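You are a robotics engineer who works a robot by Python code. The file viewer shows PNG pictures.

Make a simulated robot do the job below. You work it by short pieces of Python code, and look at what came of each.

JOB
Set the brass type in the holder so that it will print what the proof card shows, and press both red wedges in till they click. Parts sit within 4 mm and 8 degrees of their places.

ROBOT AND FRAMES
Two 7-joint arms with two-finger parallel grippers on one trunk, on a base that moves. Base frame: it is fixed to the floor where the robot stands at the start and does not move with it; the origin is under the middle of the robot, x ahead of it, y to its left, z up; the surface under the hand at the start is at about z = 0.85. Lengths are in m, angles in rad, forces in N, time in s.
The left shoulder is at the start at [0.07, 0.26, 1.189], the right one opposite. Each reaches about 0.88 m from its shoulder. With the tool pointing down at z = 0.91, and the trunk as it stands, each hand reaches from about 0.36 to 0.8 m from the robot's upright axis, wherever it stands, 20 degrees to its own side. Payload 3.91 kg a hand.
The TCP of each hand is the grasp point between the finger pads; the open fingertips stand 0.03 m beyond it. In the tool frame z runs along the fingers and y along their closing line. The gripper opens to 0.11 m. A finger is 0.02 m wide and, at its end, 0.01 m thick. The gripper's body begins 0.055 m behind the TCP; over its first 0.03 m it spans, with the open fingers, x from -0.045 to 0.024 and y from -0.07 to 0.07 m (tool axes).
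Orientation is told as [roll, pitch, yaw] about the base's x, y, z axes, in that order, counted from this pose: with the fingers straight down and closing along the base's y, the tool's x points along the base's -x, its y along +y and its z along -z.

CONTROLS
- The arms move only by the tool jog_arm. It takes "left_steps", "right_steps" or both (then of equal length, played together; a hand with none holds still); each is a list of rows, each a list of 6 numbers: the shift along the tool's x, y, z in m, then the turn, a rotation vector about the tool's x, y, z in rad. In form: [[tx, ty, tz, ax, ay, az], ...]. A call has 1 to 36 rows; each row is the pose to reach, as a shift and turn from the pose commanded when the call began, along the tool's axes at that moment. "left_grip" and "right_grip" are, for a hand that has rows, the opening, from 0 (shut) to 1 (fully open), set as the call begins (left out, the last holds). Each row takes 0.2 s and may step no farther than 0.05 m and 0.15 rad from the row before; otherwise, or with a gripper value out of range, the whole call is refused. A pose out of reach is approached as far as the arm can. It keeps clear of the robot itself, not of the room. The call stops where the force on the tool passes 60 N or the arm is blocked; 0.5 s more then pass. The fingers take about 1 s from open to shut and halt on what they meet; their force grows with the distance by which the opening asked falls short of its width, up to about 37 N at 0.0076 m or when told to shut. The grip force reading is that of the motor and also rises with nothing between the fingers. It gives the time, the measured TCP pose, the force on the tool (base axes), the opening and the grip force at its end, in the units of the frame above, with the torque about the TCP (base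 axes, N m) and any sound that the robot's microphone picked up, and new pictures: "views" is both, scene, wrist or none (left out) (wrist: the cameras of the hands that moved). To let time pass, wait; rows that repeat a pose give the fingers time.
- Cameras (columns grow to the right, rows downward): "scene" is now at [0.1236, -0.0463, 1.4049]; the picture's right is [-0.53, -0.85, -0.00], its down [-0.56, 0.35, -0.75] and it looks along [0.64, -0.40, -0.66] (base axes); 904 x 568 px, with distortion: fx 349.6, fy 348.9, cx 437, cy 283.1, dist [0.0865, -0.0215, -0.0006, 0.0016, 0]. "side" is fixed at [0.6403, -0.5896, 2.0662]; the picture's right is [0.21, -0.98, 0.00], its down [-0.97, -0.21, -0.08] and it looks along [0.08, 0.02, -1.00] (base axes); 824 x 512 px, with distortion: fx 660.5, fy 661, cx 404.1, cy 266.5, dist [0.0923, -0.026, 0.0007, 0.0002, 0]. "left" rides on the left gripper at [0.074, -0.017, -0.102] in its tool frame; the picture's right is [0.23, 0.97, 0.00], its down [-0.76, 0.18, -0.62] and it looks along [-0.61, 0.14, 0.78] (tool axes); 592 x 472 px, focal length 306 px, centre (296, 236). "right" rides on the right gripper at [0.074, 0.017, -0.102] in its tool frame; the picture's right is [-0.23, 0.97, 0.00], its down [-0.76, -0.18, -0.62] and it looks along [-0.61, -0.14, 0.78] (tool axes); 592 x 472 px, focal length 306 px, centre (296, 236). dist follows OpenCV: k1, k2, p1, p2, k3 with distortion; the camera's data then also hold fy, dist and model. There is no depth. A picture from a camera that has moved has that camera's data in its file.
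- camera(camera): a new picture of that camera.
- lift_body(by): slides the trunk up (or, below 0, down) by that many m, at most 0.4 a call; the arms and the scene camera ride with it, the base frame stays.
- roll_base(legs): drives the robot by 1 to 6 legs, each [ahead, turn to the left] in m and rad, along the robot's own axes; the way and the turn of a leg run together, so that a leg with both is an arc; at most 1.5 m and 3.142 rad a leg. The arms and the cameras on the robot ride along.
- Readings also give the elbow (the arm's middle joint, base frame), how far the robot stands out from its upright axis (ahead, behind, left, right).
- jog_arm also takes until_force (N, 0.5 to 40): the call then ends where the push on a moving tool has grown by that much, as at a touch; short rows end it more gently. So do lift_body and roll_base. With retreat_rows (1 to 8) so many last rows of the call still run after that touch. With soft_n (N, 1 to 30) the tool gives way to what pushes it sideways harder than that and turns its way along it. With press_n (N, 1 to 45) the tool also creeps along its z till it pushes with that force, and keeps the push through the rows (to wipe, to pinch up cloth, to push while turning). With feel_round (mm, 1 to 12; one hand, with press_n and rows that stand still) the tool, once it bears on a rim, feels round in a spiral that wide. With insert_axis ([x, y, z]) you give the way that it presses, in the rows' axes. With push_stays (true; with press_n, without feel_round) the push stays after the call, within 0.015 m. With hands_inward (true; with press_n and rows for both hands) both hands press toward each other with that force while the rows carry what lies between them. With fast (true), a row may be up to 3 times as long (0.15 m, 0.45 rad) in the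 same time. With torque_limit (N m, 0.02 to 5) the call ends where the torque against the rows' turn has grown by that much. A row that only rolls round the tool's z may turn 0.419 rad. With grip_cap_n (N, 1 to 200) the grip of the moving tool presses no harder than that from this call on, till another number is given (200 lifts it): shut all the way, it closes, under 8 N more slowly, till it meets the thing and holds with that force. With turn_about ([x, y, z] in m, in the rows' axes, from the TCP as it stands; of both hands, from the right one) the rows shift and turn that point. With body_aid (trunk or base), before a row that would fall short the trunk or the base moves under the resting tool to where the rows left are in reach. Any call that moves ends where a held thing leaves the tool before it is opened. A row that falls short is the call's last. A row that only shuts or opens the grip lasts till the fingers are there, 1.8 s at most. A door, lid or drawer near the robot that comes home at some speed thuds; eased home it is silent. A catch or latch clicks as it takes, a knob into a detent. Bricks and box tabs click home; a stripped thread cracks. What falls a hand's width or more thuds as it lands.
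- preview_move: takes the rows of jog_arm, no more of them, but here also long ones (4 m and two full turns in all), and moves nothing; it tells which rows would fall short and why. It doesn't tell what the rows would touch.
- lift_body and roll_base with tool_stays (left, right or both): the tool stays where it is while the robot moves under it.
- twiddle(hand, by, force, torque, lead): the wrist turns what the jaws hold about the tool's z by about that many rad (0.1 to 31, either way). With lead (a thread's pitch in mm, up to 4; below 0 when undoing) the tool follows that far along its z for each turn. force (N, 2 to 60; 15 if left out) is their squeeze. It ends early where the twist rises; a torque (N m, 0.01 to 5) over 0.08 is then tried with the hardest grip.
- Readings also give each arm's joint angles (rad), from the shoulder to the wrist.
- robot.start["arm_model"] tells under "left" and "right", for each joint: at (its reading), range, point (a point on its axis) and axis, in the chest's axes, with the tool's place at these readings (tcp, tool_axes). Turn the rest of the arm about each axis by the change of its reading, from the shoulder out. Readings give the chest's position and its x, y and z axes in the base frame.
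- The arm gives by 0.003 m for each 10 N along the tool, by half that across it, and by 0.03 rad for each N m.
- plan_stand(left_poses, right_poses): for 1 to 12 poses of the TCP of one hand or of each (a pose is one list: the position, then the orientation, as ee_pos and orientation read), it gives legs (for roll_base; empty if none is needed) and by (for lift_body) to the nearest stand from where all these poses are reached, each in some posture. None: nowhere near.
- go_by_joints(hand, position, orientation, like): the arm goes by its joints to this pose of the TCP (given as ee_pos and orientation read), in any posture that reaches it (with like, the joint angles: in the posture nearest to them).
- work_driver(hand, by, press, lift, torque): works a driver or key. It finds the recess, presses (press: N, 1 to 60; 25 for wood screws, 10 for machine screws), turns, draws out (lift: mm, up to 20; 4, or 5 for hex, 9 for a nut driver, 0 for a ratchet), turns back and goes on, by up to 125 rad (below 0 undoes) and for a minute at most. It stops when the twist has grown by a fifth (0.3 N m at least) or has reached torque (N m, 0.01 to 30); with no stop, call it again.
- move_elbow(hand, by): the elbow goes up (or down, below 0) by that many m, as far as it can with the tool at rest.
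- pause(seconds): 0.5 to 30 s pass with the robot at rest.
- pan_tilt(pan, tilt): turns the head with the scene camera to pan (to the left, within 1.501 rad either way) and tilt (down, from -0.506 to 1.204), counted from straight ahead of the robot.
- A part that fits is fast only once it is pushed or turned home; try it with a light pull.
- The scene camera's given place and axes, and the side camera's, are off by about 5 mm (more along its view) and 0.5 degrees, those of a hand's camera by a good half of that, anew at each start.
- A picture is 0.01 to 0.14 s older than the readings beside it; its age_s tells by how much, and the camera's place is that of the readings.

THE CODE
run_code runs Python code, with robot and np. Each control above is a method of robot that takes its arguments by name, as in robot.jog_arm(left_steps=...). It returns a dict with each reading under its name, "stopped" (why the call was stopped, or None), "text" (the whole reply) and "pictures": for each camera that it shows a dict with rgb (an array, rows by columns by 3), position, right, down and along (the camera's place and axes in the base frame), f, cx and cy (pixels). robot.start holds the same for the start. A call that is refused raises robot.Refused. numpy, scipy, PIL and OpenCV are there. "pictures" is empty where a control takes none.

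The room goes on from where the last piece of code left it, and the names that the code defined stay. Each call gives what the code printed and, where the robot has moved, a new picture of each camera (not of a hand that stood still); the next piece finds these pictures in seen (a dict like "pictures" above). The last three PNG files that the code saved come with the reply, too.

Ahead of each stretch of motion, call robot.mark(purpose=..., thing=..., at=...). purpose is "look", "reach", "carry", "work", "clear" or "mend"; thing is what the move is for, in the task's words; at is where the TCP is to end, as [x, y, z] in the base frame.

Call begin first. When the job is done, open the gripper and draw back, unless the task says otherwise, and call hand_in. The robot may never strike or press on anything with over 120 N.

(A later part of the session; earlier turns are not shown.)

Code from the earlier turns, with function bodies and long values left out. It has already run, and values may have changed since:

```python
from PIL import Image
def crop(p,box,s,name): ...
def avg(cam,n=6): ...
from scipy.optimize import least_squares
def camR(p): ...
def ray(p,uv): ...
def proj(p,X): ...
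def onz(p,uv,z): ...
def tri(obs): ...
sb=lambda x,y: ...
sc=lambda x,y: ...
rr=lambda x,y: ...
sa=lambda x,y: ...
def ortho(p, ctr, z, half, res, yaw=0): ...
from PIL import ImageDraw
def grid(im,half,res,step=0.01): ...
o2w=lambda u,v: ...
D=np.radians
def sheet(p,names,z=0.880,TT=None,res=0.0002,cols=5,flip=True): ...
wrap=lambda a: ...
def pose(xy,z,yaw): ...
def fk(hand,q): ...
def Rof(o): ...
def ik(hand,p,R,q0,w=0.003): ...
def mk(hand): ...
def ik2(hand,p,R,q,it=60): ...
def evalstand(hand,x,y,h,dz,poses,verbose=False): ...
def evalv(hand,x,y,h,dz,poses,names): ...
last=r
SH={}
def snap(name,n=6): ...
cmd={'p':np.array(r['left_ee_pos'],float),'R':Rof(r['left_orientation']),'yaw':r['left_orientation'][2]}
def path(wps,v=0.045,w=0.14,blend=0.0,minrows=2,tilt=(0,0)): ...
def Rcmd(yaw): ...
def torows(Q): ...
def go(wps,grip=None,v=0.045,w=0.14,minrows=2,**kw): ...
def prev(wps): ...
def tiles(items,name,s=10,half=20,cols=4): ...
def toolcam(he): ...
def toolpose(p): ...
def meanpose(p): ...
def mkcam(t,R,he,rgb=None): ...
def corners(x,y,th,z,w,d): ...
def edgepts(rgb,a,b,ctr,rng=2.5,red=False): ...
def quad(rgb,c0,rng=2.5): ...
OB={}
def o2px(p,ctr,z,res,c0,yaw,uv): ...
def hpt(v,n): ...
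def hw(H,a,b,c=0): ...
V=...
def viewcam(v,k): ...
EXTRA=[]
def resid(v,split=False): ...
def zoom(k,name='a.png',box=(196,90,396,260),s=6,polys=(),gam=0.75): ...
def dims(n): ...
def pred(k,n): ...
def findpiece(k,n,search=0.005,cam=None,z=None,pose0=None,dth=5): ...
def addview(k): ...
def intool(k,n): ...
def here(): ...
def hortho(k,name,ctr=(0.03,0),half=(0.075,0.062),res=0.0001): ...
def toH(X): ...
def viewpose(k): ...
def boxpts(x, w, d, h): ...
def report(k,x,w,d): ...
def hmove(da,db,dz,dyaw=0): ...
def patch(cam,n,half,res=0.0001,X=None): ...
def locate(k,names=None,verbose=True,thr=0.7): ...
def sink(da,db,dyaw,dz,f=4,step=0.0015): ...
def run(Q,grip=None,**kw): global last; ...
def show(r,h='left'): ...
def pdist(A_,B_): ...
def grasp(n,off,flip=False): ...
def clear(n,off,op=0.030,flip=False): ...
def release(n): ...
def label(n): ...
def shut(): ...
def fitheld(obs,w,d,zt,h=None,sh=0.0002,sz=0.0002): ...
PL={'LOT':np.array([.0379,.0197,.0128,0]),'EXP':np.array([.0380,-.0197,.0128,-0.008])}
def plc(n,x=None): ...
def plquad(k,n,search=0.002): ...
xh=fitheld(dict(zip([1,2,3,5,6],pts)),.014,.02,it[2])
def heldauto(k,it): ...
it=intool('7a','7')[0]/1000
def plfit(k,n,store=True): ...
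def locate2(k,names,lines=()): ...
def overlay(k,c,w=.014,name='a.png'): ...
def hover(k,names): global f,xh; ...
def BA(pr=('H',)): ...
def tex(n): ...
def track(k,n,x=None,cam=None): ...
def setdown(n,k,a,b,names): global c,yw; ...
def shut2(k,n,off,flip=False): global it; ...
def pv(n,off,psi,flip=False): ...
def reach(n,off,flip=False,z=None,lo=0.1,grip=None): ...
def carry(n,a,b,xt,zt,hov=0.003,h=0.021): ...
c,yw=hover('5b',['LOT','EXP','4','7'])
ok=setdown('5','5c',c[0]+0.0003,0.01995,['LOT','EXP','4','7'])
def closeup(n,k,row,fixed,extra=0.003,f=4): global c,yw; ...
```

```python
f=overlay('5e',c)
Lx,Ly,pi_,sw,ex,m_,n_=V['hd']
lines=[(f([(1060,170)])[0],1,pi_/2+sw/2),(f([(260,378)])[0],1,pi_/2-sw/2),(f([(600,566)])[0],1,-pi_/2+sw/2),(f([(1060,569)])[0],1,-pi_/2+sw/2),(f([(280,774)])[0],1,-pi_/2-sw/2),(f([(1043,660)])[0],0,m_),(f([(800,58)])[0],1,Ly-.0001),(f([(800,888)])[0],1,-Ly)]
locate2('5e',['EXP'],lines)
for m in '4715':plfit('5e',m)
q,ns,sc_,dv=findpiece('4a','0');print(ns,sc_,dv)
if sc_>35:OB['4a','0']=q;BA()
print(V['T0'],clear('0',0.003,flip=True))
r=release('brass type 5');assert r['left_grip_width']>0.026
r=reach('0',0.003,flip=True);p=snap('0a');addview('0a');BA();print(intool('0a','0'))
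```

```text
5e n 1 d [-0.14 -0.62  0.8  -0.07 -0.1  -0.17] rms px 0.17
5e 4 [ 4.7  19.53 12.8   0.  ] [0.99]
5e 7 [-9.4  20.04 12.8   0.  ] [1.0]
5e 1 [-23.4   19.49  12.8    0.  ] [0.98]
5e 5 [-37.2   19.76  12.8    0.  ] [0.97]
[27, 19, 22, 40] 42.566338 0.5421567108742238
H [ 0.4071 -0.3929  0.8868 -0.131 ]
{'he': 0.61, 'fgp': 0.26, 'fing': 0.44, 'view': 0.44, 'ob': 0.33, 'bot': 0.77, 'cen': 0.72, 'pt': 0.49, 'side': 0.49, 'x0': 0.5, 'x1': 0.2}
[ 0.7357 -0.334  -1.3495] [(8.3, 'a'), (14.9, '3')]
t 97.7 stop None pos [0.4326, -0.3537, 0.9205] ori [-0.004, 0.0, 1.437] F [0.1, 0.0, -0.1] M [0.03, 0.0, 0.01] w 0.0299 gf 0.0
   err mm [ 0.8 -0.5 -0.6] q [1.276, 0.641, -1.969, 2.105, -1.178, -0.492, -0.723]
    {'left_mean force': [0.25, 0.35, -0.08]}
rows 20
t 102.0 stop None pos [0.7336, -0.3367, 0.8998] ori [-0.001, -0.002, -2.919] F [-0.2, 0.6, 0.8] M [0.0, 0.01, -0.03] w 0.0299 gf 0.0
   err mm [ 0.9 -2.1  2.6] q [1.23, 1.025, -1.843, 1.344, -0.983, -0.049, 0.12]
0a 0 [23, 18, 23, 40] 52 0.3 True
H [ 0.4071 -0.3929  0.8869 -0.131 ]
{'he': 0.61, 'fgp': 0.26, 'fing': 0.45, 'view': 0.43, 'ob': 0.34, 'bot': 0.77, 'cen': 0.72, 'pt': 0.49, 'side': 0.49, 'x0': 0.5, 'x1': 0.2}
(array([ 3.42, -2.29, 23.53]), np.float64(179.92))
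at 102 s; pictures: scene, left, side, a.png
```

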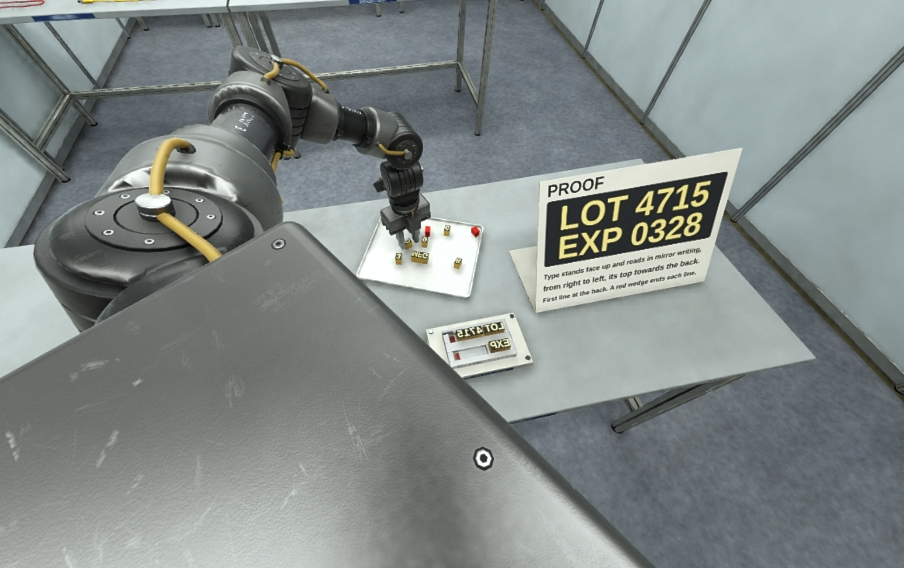

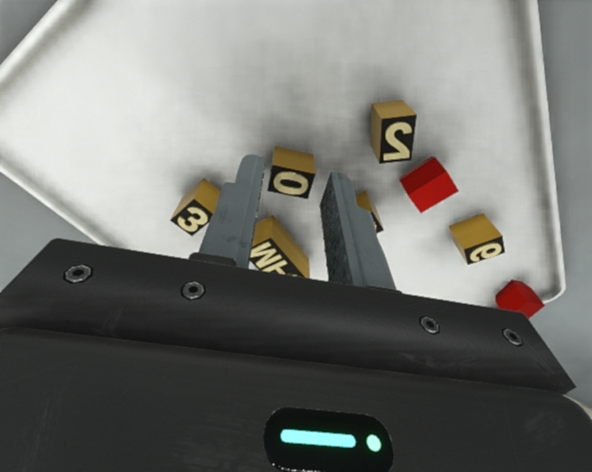

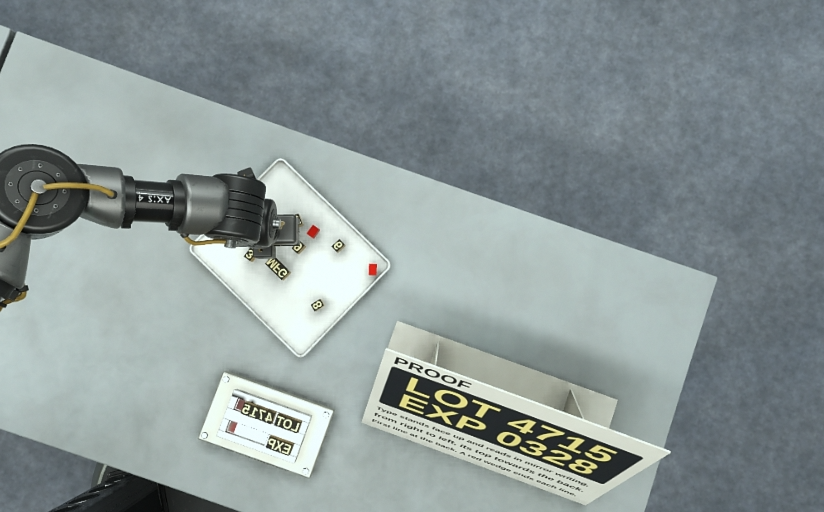

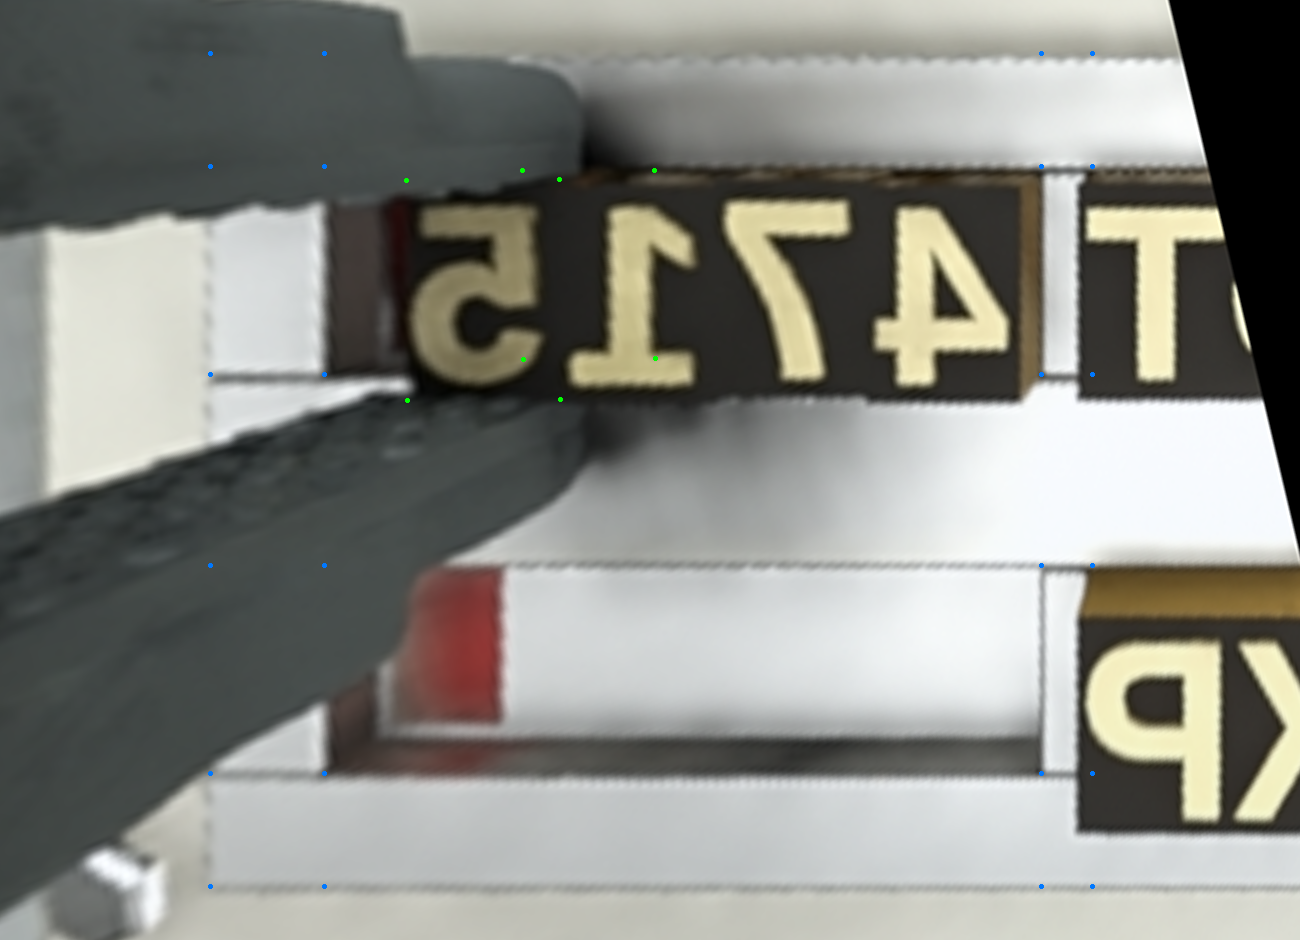

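```python
cmd['p']=cmd['p']+[0,-0.0017,0.0009]
def shut2(k,n,off,flip=False):
    global it
    v,a=intool(k,n);it=v/1000;a=wrap(D(a)+np.pi*flip);dx=it[0]-off;dz=it[2]-0.0223
    if abs(dx)<0.0007 and abs(a)<0.02 and abs(it[1])<0.001 and abs(dz)<0.001: r=shut()
    else:
        tgt=[*(cmd['p']+cmd['R']@[dx,it[1]+0.00025,dz]),cmd['yaw']+a];it[0]=off;it[2]=0.0223
        r=run([tgt]*3,grip=0.0,grip_cap_n=22);assert 0.017<r['left_grip_width']<0.0215
    return r
shut2('0a','0',0.0034,True);r=carry('0',0.0041,-0.0206,it[0],it[2],hov=0.0025)
c,yw=hover('0b',['LOT','EXP','4','7'])
```

```text
t 102.8 stop None pos [0.7328, -0.3335, 0.8986] ori [-0.001, -0.002, -2.919] F [-1.1, 0.1, 0.8] M [0.03, -0.01, -0.01] w 0.0194 gf 20.8
   err mm [0.5 0.8 1.7] q [1.227, 1.03, -1.843, 1.346, -0.979, -0.049, 0.117]
    {'left_mean force': [0.46, -0.31, 0.71]}
rows 20
t 107.2 stop None pos [0.3866, -0.3907, 0.9335] ori [-0.004, 0.001, 1.44] F [-0.6, 0.4, -1.4] M [-0.03, 0.01, 0.04] w 0.0188 gf 20.1
   err mm [0.  0.2 0.8] q [1.344, 0.459, -2.005, 2.065, -1.185, -0.429, -0.565]
0b n 8 d [ 0.51  0.13 -0.02 -0.1   0.14  0.08] rms px 0.14
held edge shifts mm [-0.25 -0.15]
bottom centre [  3.74 -19.98   3.47] top centre [  3.72 -20.05  24.26] yaw deg 0.04 tcp [  0.49 -20.37  46.56] cmd [  0.7 -20.6  45.8]
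at 107 s; pictures: scene, left, side, a.png
```

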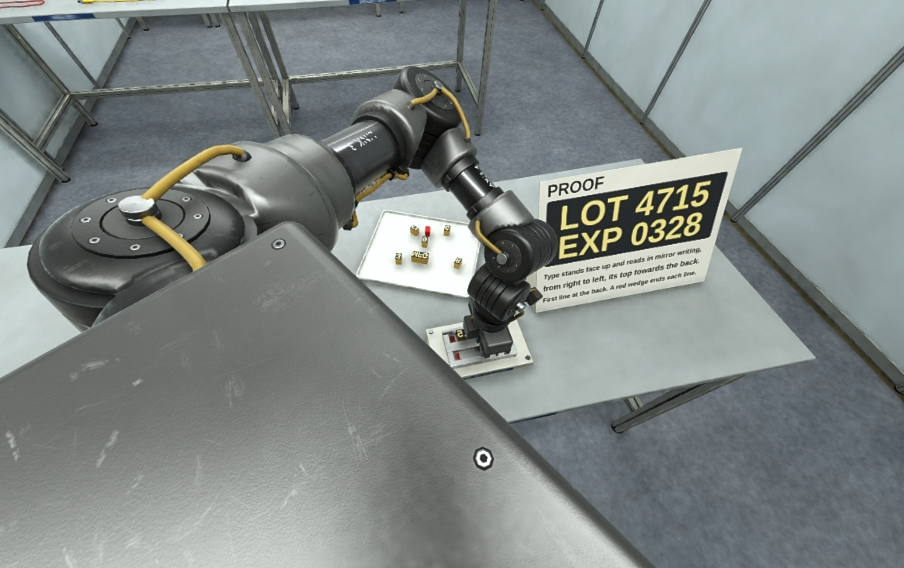

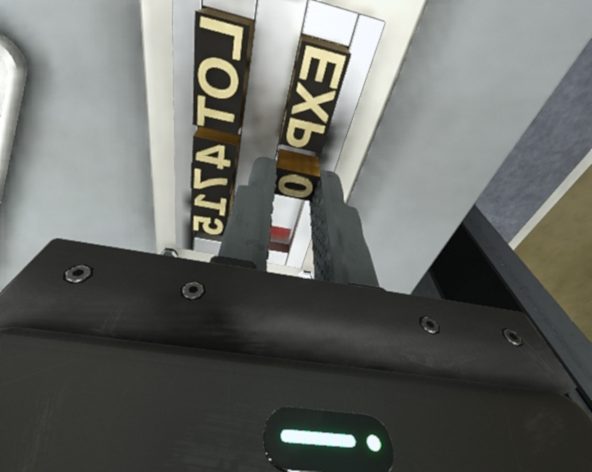

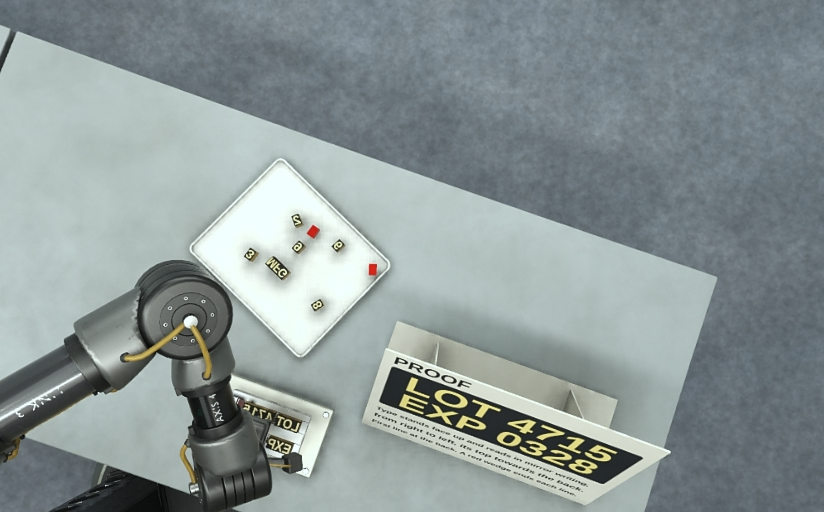

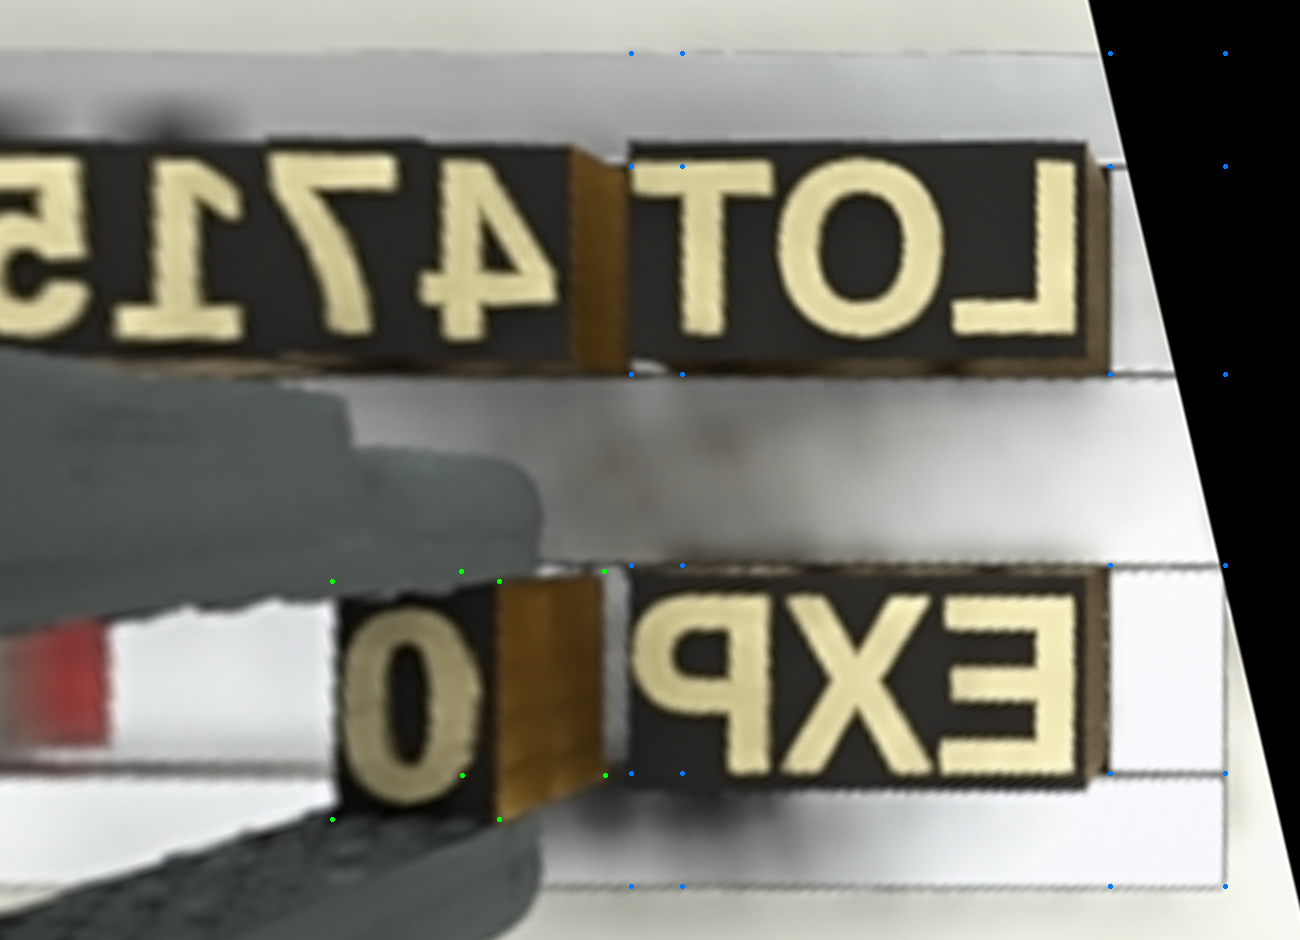

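```python
ok=setdown('0','0c',c[0],-0.0200,['LOT','EXP','4','7']);assert ok
r=release('brass type 0');assert r['left_grip_width']>0.026
print(clear('3',0.0044))
r=reach('3',0.0044,z=0.8968);p=snap('3a');addview('3a');BA();print(intool('3a','3'))
```

```text
t 109.9 stop stopped in row 10 (left hand): the force on the tool changed by as much as was asked; the commanded pose now l pos [0.3856, -0.3909, 0.923] ori [-0.004, 0.001, 1.44] F [-0.3, 0.4, 0.4] M [-0.01, 0.01, 0.04] w 0.0188 gf 20.1
   err mm [-1.  0.  0.] q [1.319, 0.457, -2.009, 2.035, -1.169, -0.443, -0.595]
0c n 8 d [ 0.54  0.04 -0.15 -0.06  0.16 -0.15] rms px 0.1
bottom centre [  3.81 -20.25  -7.86] top centre [  3.78 -20.34  12.93] yaw deg 0.04 tcp [  0.54 -20.68  35.23] cmd [  0.7  -20.62  36.14]
t 110.4 stop None pos [0.3855, -0.3911, 0.9229] ori [-0.004, 0.001, 1.44] F [-0.4, 0.6, -0.2] M [0.02, 0.0, 0.04] w 0.0301 gf 0.0
   err mm [-1.1 -0.2 -0.1] q [1.319, 0.456, -2.009, 2.033, -1.169, -0.443, -0.595]
    {'left_mean force': [-0.13, 0.33, 0.72]}
[(18.8, 'MFG'), (23.7, 'MFG')]
rows 26
t 116.0 stop None pos [0.6949, -0.302, 0.8947] ori [-0.002, 0.001, -1.979] F [0.1, 0.1, 0.0] M [-0.01, -0.01, -0.01] w 0.0301 gf 0.1
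   err mm [ 1.1  0.1 -2.1] q [1.213, 1.112, -1.873, 1.573, -0.946, -0.155, 1.166]
3a 3 [23, 41, 23, 22] 52 0.3 True
H [ 0.4071 -0.3929  0.8868 -0.131 ]
{'he': 0.61, 'fgp': 0.25, 'fing': 0.44, 'view': 0.42, 'ob': 0.34, 'bot': 0.77, 'cen': 0.73, 'pt': 0.49, 'side': 0.48, 'x0': 0.5, 'x1': 0.19}
(array([ 4.28, -0.24, 20.11]), np.float64(0.02))
at 116 s; pictures: scene, left, side
```

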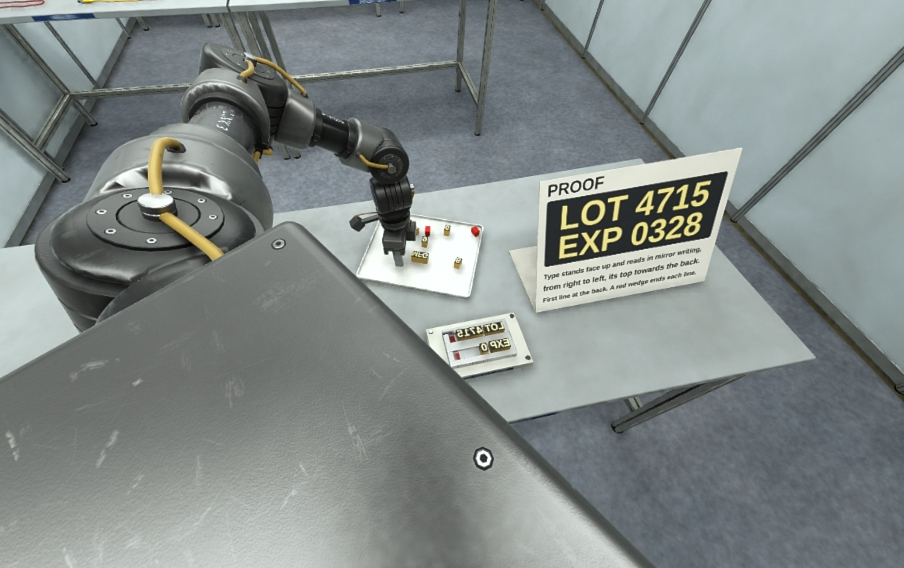

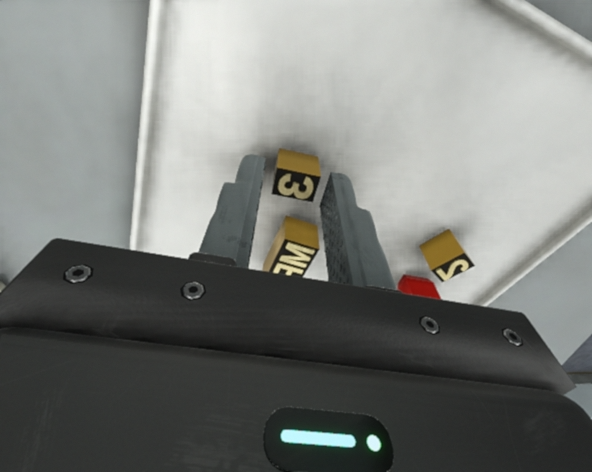

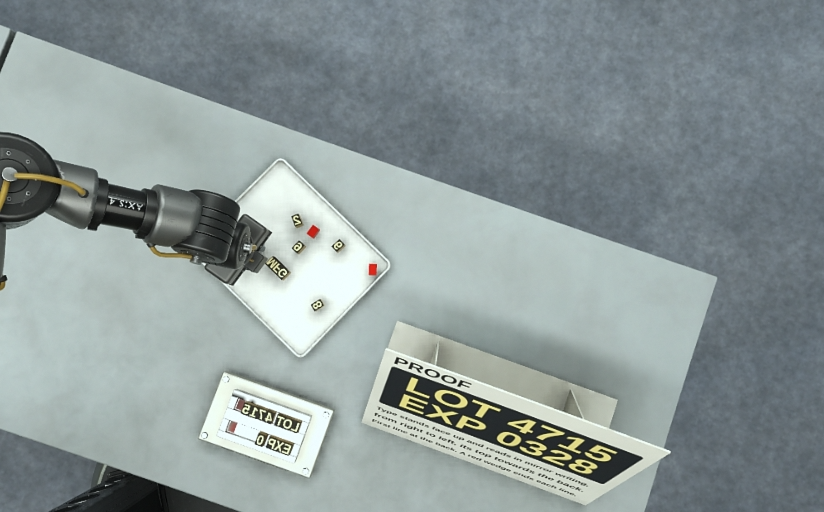

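```python
cmd['p']=cmd['p']+[0,0,-0.0017]
_sd=setdown
def setdown(n,k,a,b,names):
    ok=_sd(n,k,a,b,names)
    if last['stopped']:cmd['p'][2]=viewpose(k)[0][2]-0.0006
    return ok
it=intool('3a','3')[0]/1000;shut();r=carry('3',PL['0'][0]-0.014-0.0013,-0.0205,it[0],it[2],hov=0.0025)
c,yw=hover('3b',['LOT','EXP','4','7','1']);plfit('3b','0')
```

```text
t 116.9 stop None pos [0.6951, -0.3021, 0.8945] ori [-0.004, 0.001, -1.979] F [-0.1, -0.1, 0.0] M [-0.01, -0.03, 0.01] w 0.0191 gf 20.0
   err mm [ 1.3  0.  -0.6] q [1.213, 1.112, -1.873, 1.571, -0.946, -0.155, 1.166]
    {'left_mean force': [-0.12, 0.02, 0.03]}
rows 26
t 122.5 stop None pos [0.3896, -0.3761, 0.9307] ori [0.003, 0.0, 1.442] F [0.1, -1.2, -0.6] M [0.0, 0.03, -0.01] w 0.0191 gf 20.4
   err mm [ 0.8 -1.5  0.3] q [1.307, 0.497, -1.979, 2.101, -1.21, -0.463, -0.564]
3b n 7 d [ 0.07  0.37  0.58  0.    0.08 -0.04] rms px 0.16
held edge shifts mm [-0.4  -0.25]
bottom centre [-11.54 -20.06   3.42] top centre [-11.56 -19.98  24.21] yaw deg 0.19 tcp [-15.54 -20.17  44.32] cmd [-15.77 -20.5   43.61]
3b 0 [  3.81 -20.45  12.8    0.  ] [0.97]
at 122 s; pictures: scene, left, side, a.png
```

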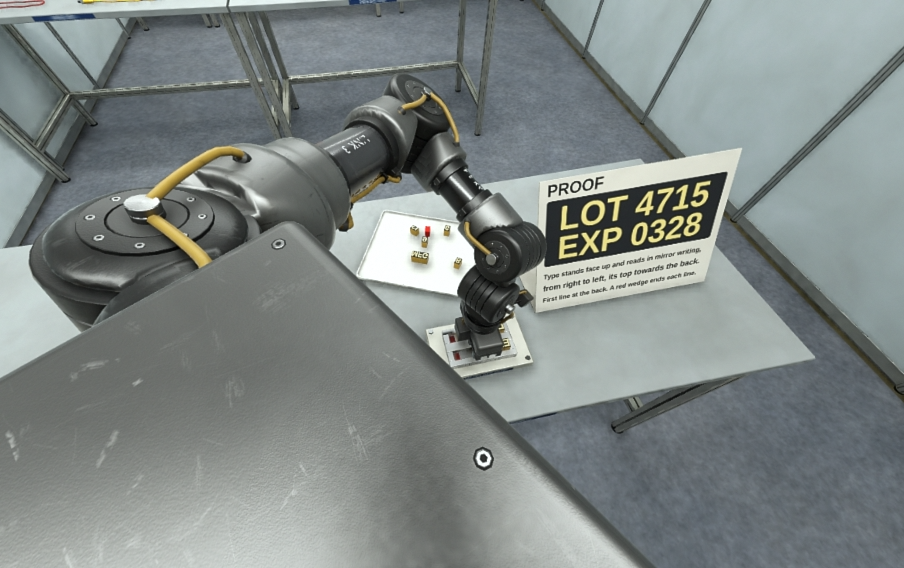

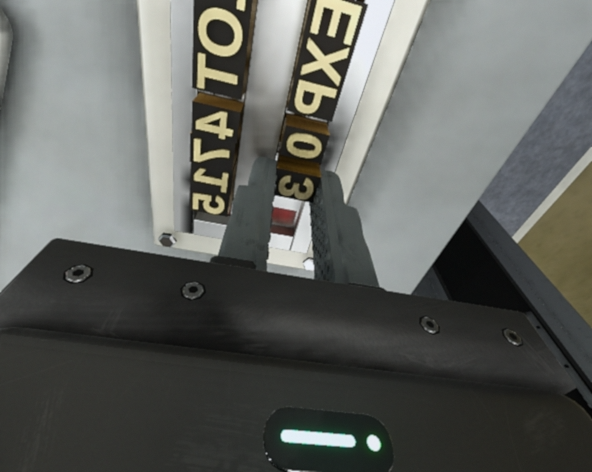

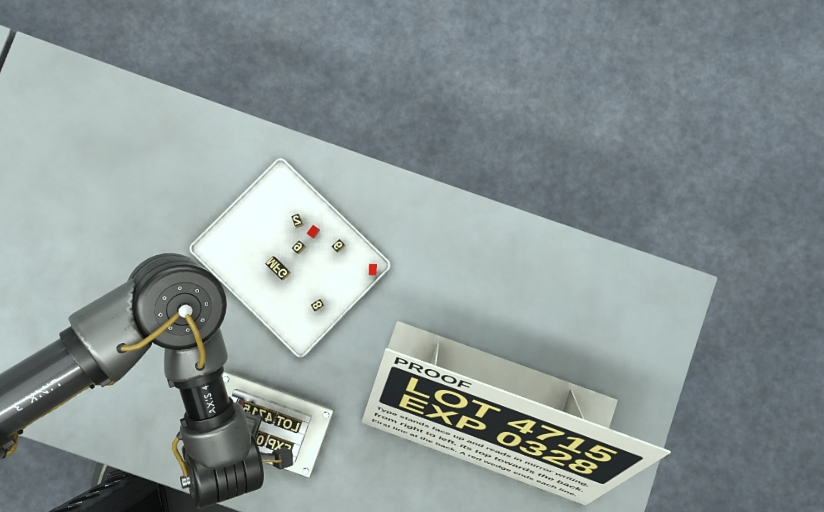

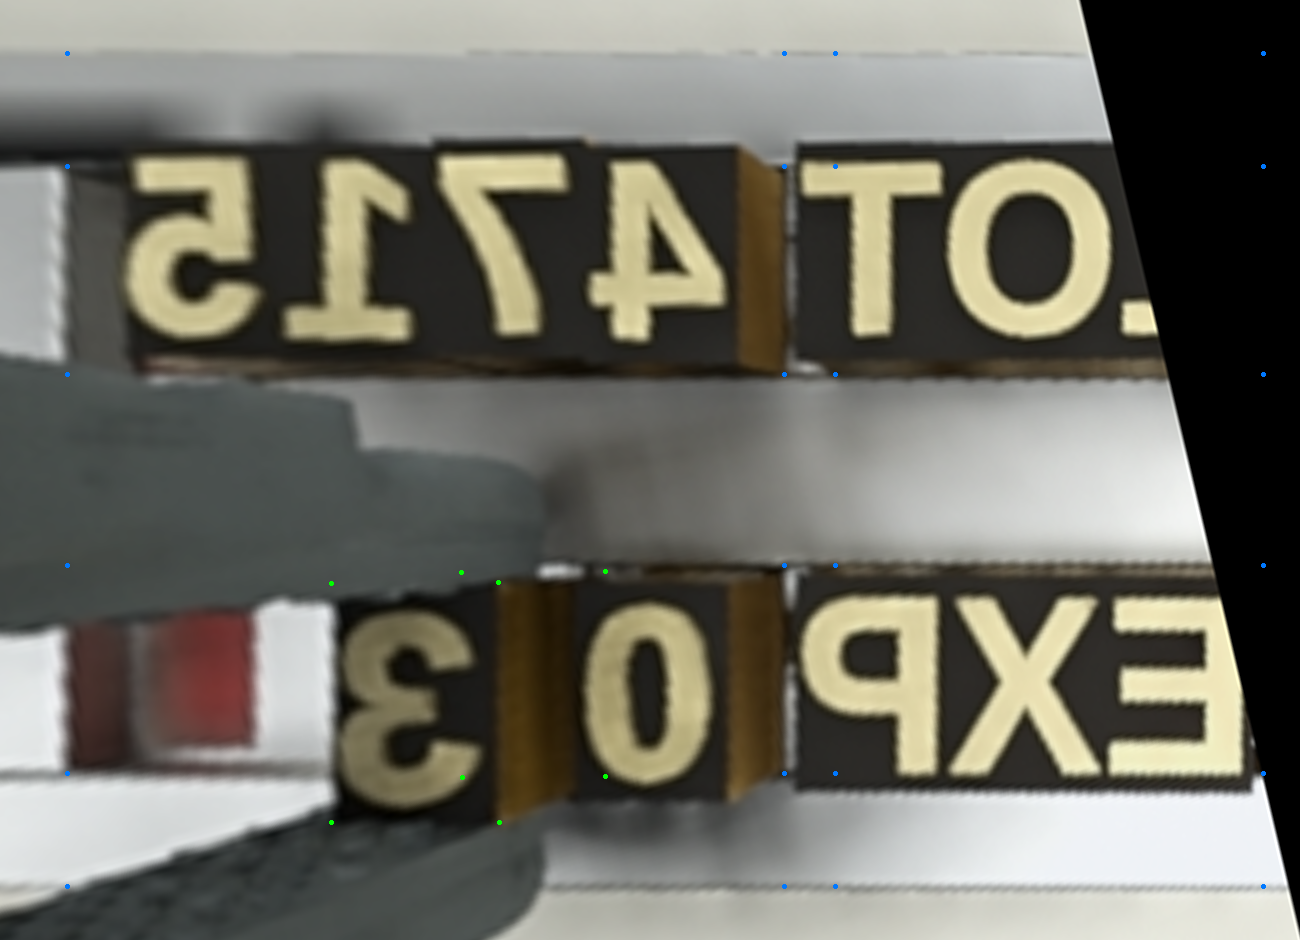

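```python
ok=setdown('3','3c',c[0]+0.0002,-0.0200,['LOT','EXP','4','7','1']);print(ok)
def tiles(items,name,s=8,half=36,cols=2):
    ims=[]
    for p,(u,v) in items:
        im=Image.fromarray(p['rgb']).crop((u-half,v-half,u+half,v+half)).resize((2*half*s,2*half*s),Image.BICUBIC)
        a=np.clip(np.array(im)*1.3,0,255).astype(np.uint8);im=Image.fromarray(a);ImageDraw.Draw(im).text((2,2),'%d,%d'%(u-half,v-half),fill=(0,0,255));ims.append(np.array(im))
    while len(ims)%cols: ims.append(ims[0]*0)
    Image.fromarray(np.vstack([np.hstack(ims[i:i+cols]) for i in range(0,len(ims),cols)])).save(name)
tiles([(SH['0a'],(430,184)),(SH['7a'],(270,236)),(SH['e1'],(106,36)),(SH['3a'],(418,285))],'a.png')
```

```text
t 125.2 stop stopped in row 10 (left hand): the force on the tool changed by as much as was asked; the commanded pose now l pos [0.3898, -0.3754, 0.9184] ori [0.003, 0.0, 1.442] F [0.9, -0.3, 0.3] M [0.03, 0.01, -0.01] w 0.0191 gf 19.7
   err mm [ 0.9 -0.6  0. ] q [1.281, 0.497, -1.983, 2.07, -1.192, -0.478, -0.597]
3c n 7 d [ 0.55  0.64  0.44  0.    0.09 -0.19] rms px 0.15
bottom centre [-11.52 -19.71  -8.2 ] top centre [-11.53 -19.65  12.59] yaw deg 0.16 tcp [-15.49 -19.85  32.7 ] cmd [-15.57 -20.44  31.56]
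True
at 125 s; pictures: scene, left, side, a.png
```

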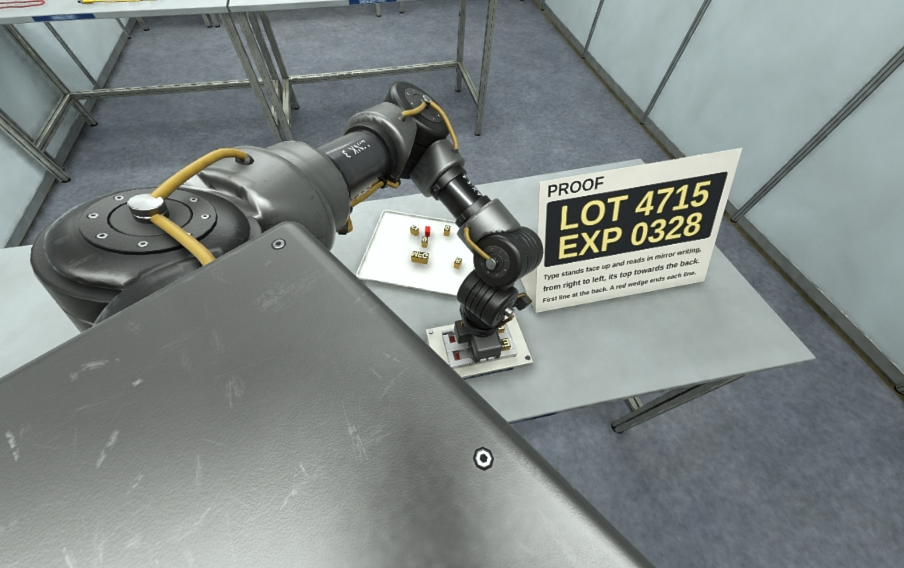

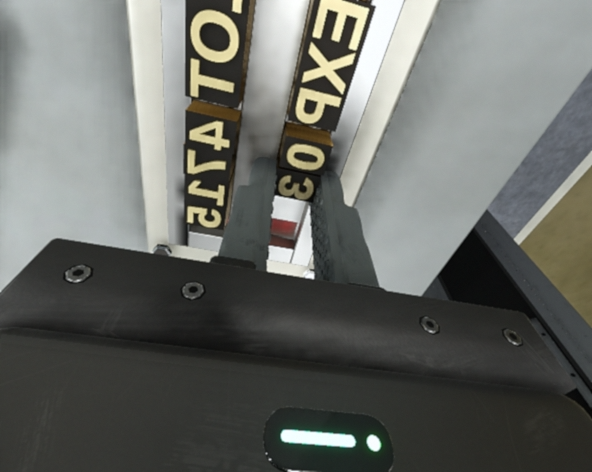

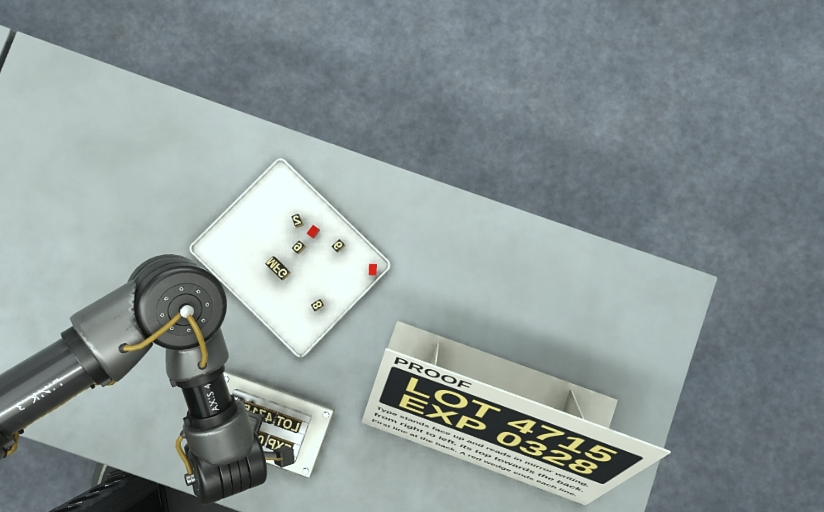

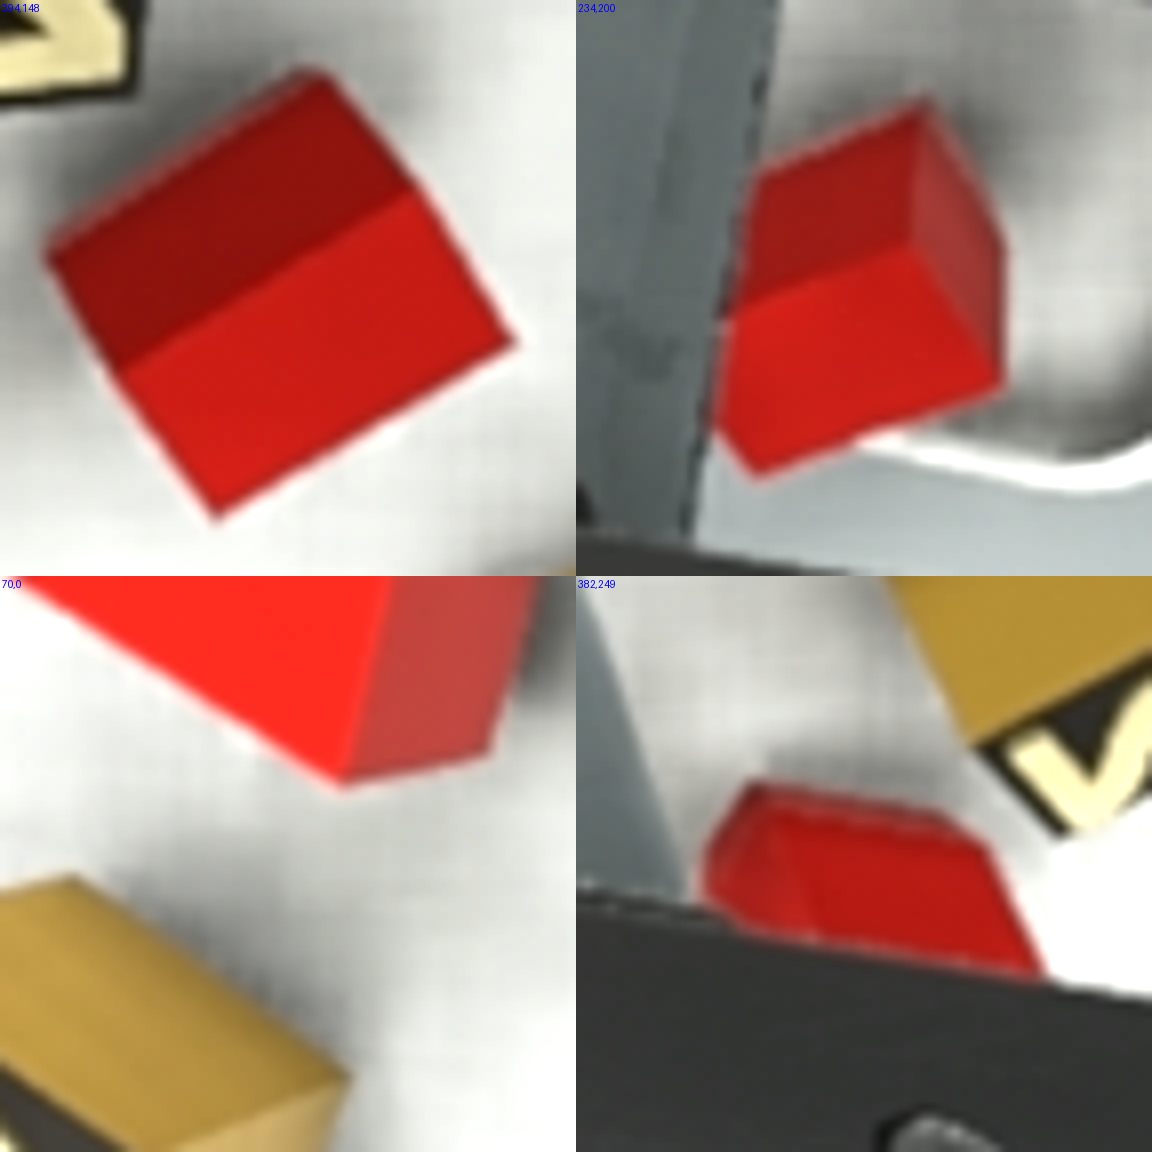

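```python
WO=[]
def addw(k,n,org,s,top,low=()):
    for lv,L in((0,top),(1,low)):
        for q in L:WO.append((k,n,lv,np.array(org)+np.array(q)/s))
addw('0a','w1',(394,148),8,[(118,376),(418,186),(519,345),(215,524)],[(45,260),(329,76)])
addw('e1','w1',(70,0),8,[(340,215)],[(492,179)])
addw('e1','w2',(360,115),10,[(303,320),(626,318),(522,728),(222,733)],[(228,192),(520,190),(155,580)])
addw('7a','w2',(234,200),8,[(333,241),(430,388),(181,483)],[(353,103),(430,245)])
WX=np.r_[V['Tw1'],V['Tw2'],0.877,0.015,0.02,0.016]
def fitw():
    global WX
    def f(x):
        o=[]
        for k,n,lv,q in WO:
            pz=x[:3] if n=='w1' else x[3:6];d=proj(viewcam(V,k),corners(*pz,x[6]-lv*x[9],x[7],x[8]))-q;o.append(d[np.argmin(np.linalg.norm(d,axis=1))])
        return np.ravel(o)
    s=least_squares(f,WX,x_scale='jac');WX=s.x;print(WX,'rms',np.sqrt(np.mean(s.fun**2)))
fitw();print(V['Tw1'],V['Tw2'],V['td'])
def dims(n): return (WX[7],WX[8]) if n[0]=='w' else ((V['td'][2] if len(n)==3 else V['td'][1]),V['td'][3])
EXTRA.append(lambda v:np.r_[v['Tw1']-WX[:3],v['Tw2']-WX[3:6]]/np.array([1e-4,1e-4,.003]*2))
BA();print(clear('2',0.0044),clear('8',.0044,flip=True))
```

```text
[ 0.7598 -0.3987 -0.4083  0.7148 -0.5187  0.182   0.8744  0.0139  0.0199  0.0153] rms 0.4006051491919606
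[ 0.7595 -0.3992 -0.4384] [ 0.7144 -0.5191  0.1725] [0.8755 0.0138 0.0417 0.0197 0.0208]
H [ 0.4071 -0.3929  0.8869 -0.1307]
{'he': 0.62, 'fgp': 0.25, 'fing': 0.45, 'view': 0.43, 'ob': 0.34, 'bot': 0.77, 'cen': 0.73, 'pt': 0.49, 'side': 0.51, 'x0': 0.5, 'x1': 0.2, 'x2': 0.05}
[(3.7, 'w1'), (9.9, 'a')] [(66.6, 'MFG'), (76.1, 'MFG')]
at 125 s; pictures: none, as the robot has not moved
```

```python
OP=0.029;print(clear('2',0.0048,op=OP))
r=release('brass type 3');assert r['left_grip_width']>0.026
r=reach('2',0.0048);p=snap('2a');addview('2a');BA();print(intool('2a','2'))
```

```text
[(4.4, 'w1'), (10.4, 'a')]
t 126.0 stop None pos [0.3898, -0.3756, 0.9183] ori [0.003, 0.001, 1.442] F [-0.1, 0.3, -0.1] M [-0.03, 0.0, -0.01] w 0.0289 gf 0.1
   err mm [ 0.9 -0.8 -0.6] q [1.281, 0.496, -1.983, 2.07, -1.192, -0.48, -0.597]
    {'left_mean force': [-0.05, -0.1, 0.26]}
rows 16
t 129.7 stop None pos [0.772, -0.3613, 0.8976] ori [0.005, -0.001, 2.141] F [-0.6, -1.0, -0.6] M [-0.04, -0.01, -0.01] w 0.0289 gf 0.0
   err mm [1.  0.5 0.4] q [1.285, 0.916, -1.957, 1.087, -0.944, 0.117, -1.189]
2a 2 [23, 41, 23, 26] 50 0.4 True
2a b [37, 37, 32, 51] 54 0.3 True
H [ 0.4071 -0.3929  0.8868 -0.1307]
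{'he': 0.62, 'fgp': 0.25, 'fing': 0.45, 'view': 0.42, 'ob': 0.34, 'bot': 0.77, 'cen': 0.73, 'pt': 0.49, 'side': 0.51, 'x0': 0.5, 'x1': 0.2, 'x2': 0.05}
(array([ 4.88,  0.52, 21.4 ]), np.float64(0.04))
at 130 s; pictures: scene, left, side
```

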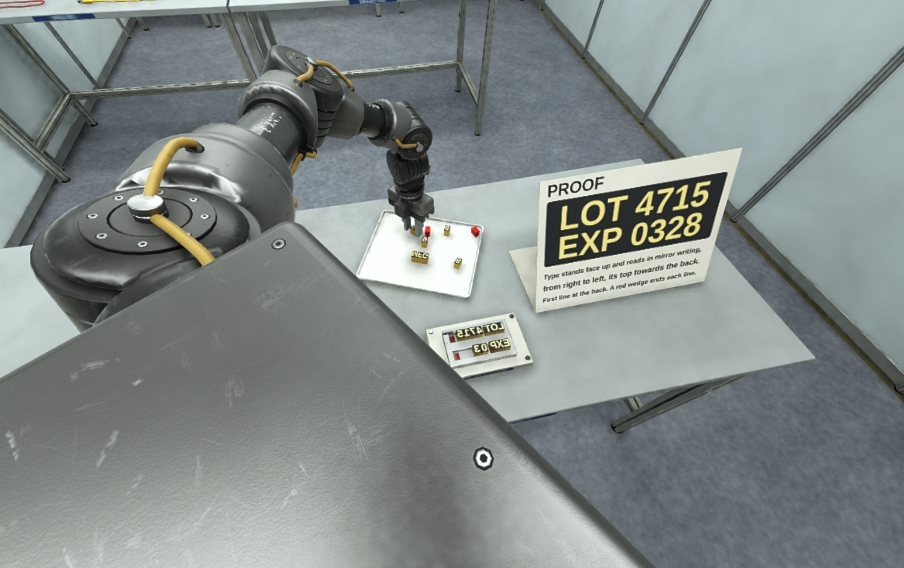

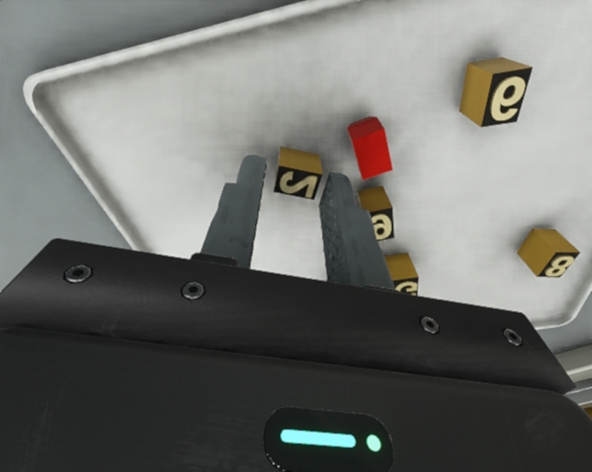

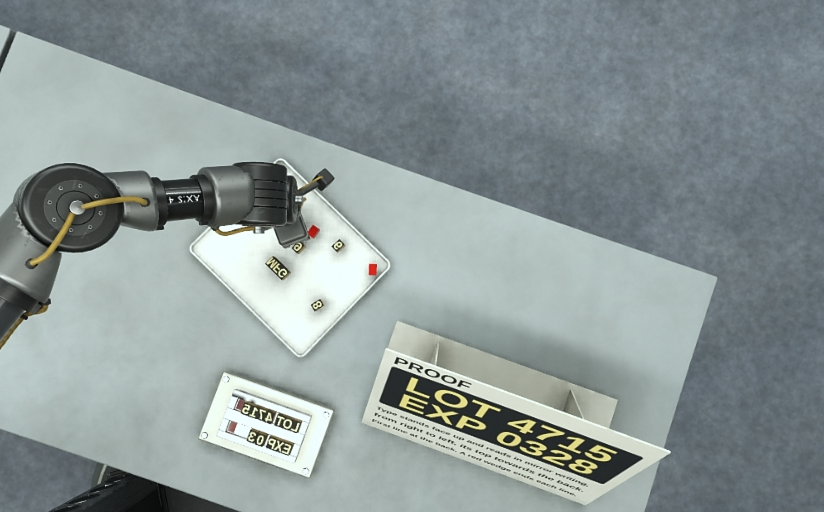

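```python
it=intool('2a','2')[0]/1000;shut();r=carry('2',PL['3'][0]-0.014-0.0012,-0.0205,it[0],it[2],hov=0.0025)
c,yw=hover('2b',['LOT','EXP','4','7','1','0']);plfit('2b','3')
```

```text
t 130.6 stop None pos [0.7718, -0.3615, 0.8975] ori [0.001, 0.003, 2.141] F [0.0, 0.1, 0.7] M [0.0, 0.0, -0.02] w 0.0191 gf 20.4
   err mm [0.8 0.3 0.3] q [1.285, 0.92, -1.955, 1.096, -0.941, 0.106, -1.185]
    {'left_mean force': [0.19, 0.06, 0.27]}
rows 17
t 134.4 stop None pos [0.3901, -0.3596, 0.9316] ori [0.0, 0.002, 1.438] F [-0.2, -0.3, -0.5] M [-0.01, 0.02, -0.02] w 0.0191 gf 20.8
   err mm [-0.8 -0.7 -0.1] q [1.339, 0.501, -2.051, 2.159, -1.171, -0.492, -0.525]
2b n 5 d [ 0.93  0.41  0.31 -0.01 -0.12  0.2 ] rms px 0.14
held edge shifts mm [-0.25 -0.25]
bottom centre [-27.22 -19.45   2.99] top centre [-27.27 -19.48  23.77] yaw deg -0.03 tcp [-31.95 -19.75  45.16] cmd [-31.6 -20.5  44.9]
2b 3 [-11.32 -19.91  12.8    0.  ] [0.98]
at 134 s; pictures: scene, left, side, a.png
```

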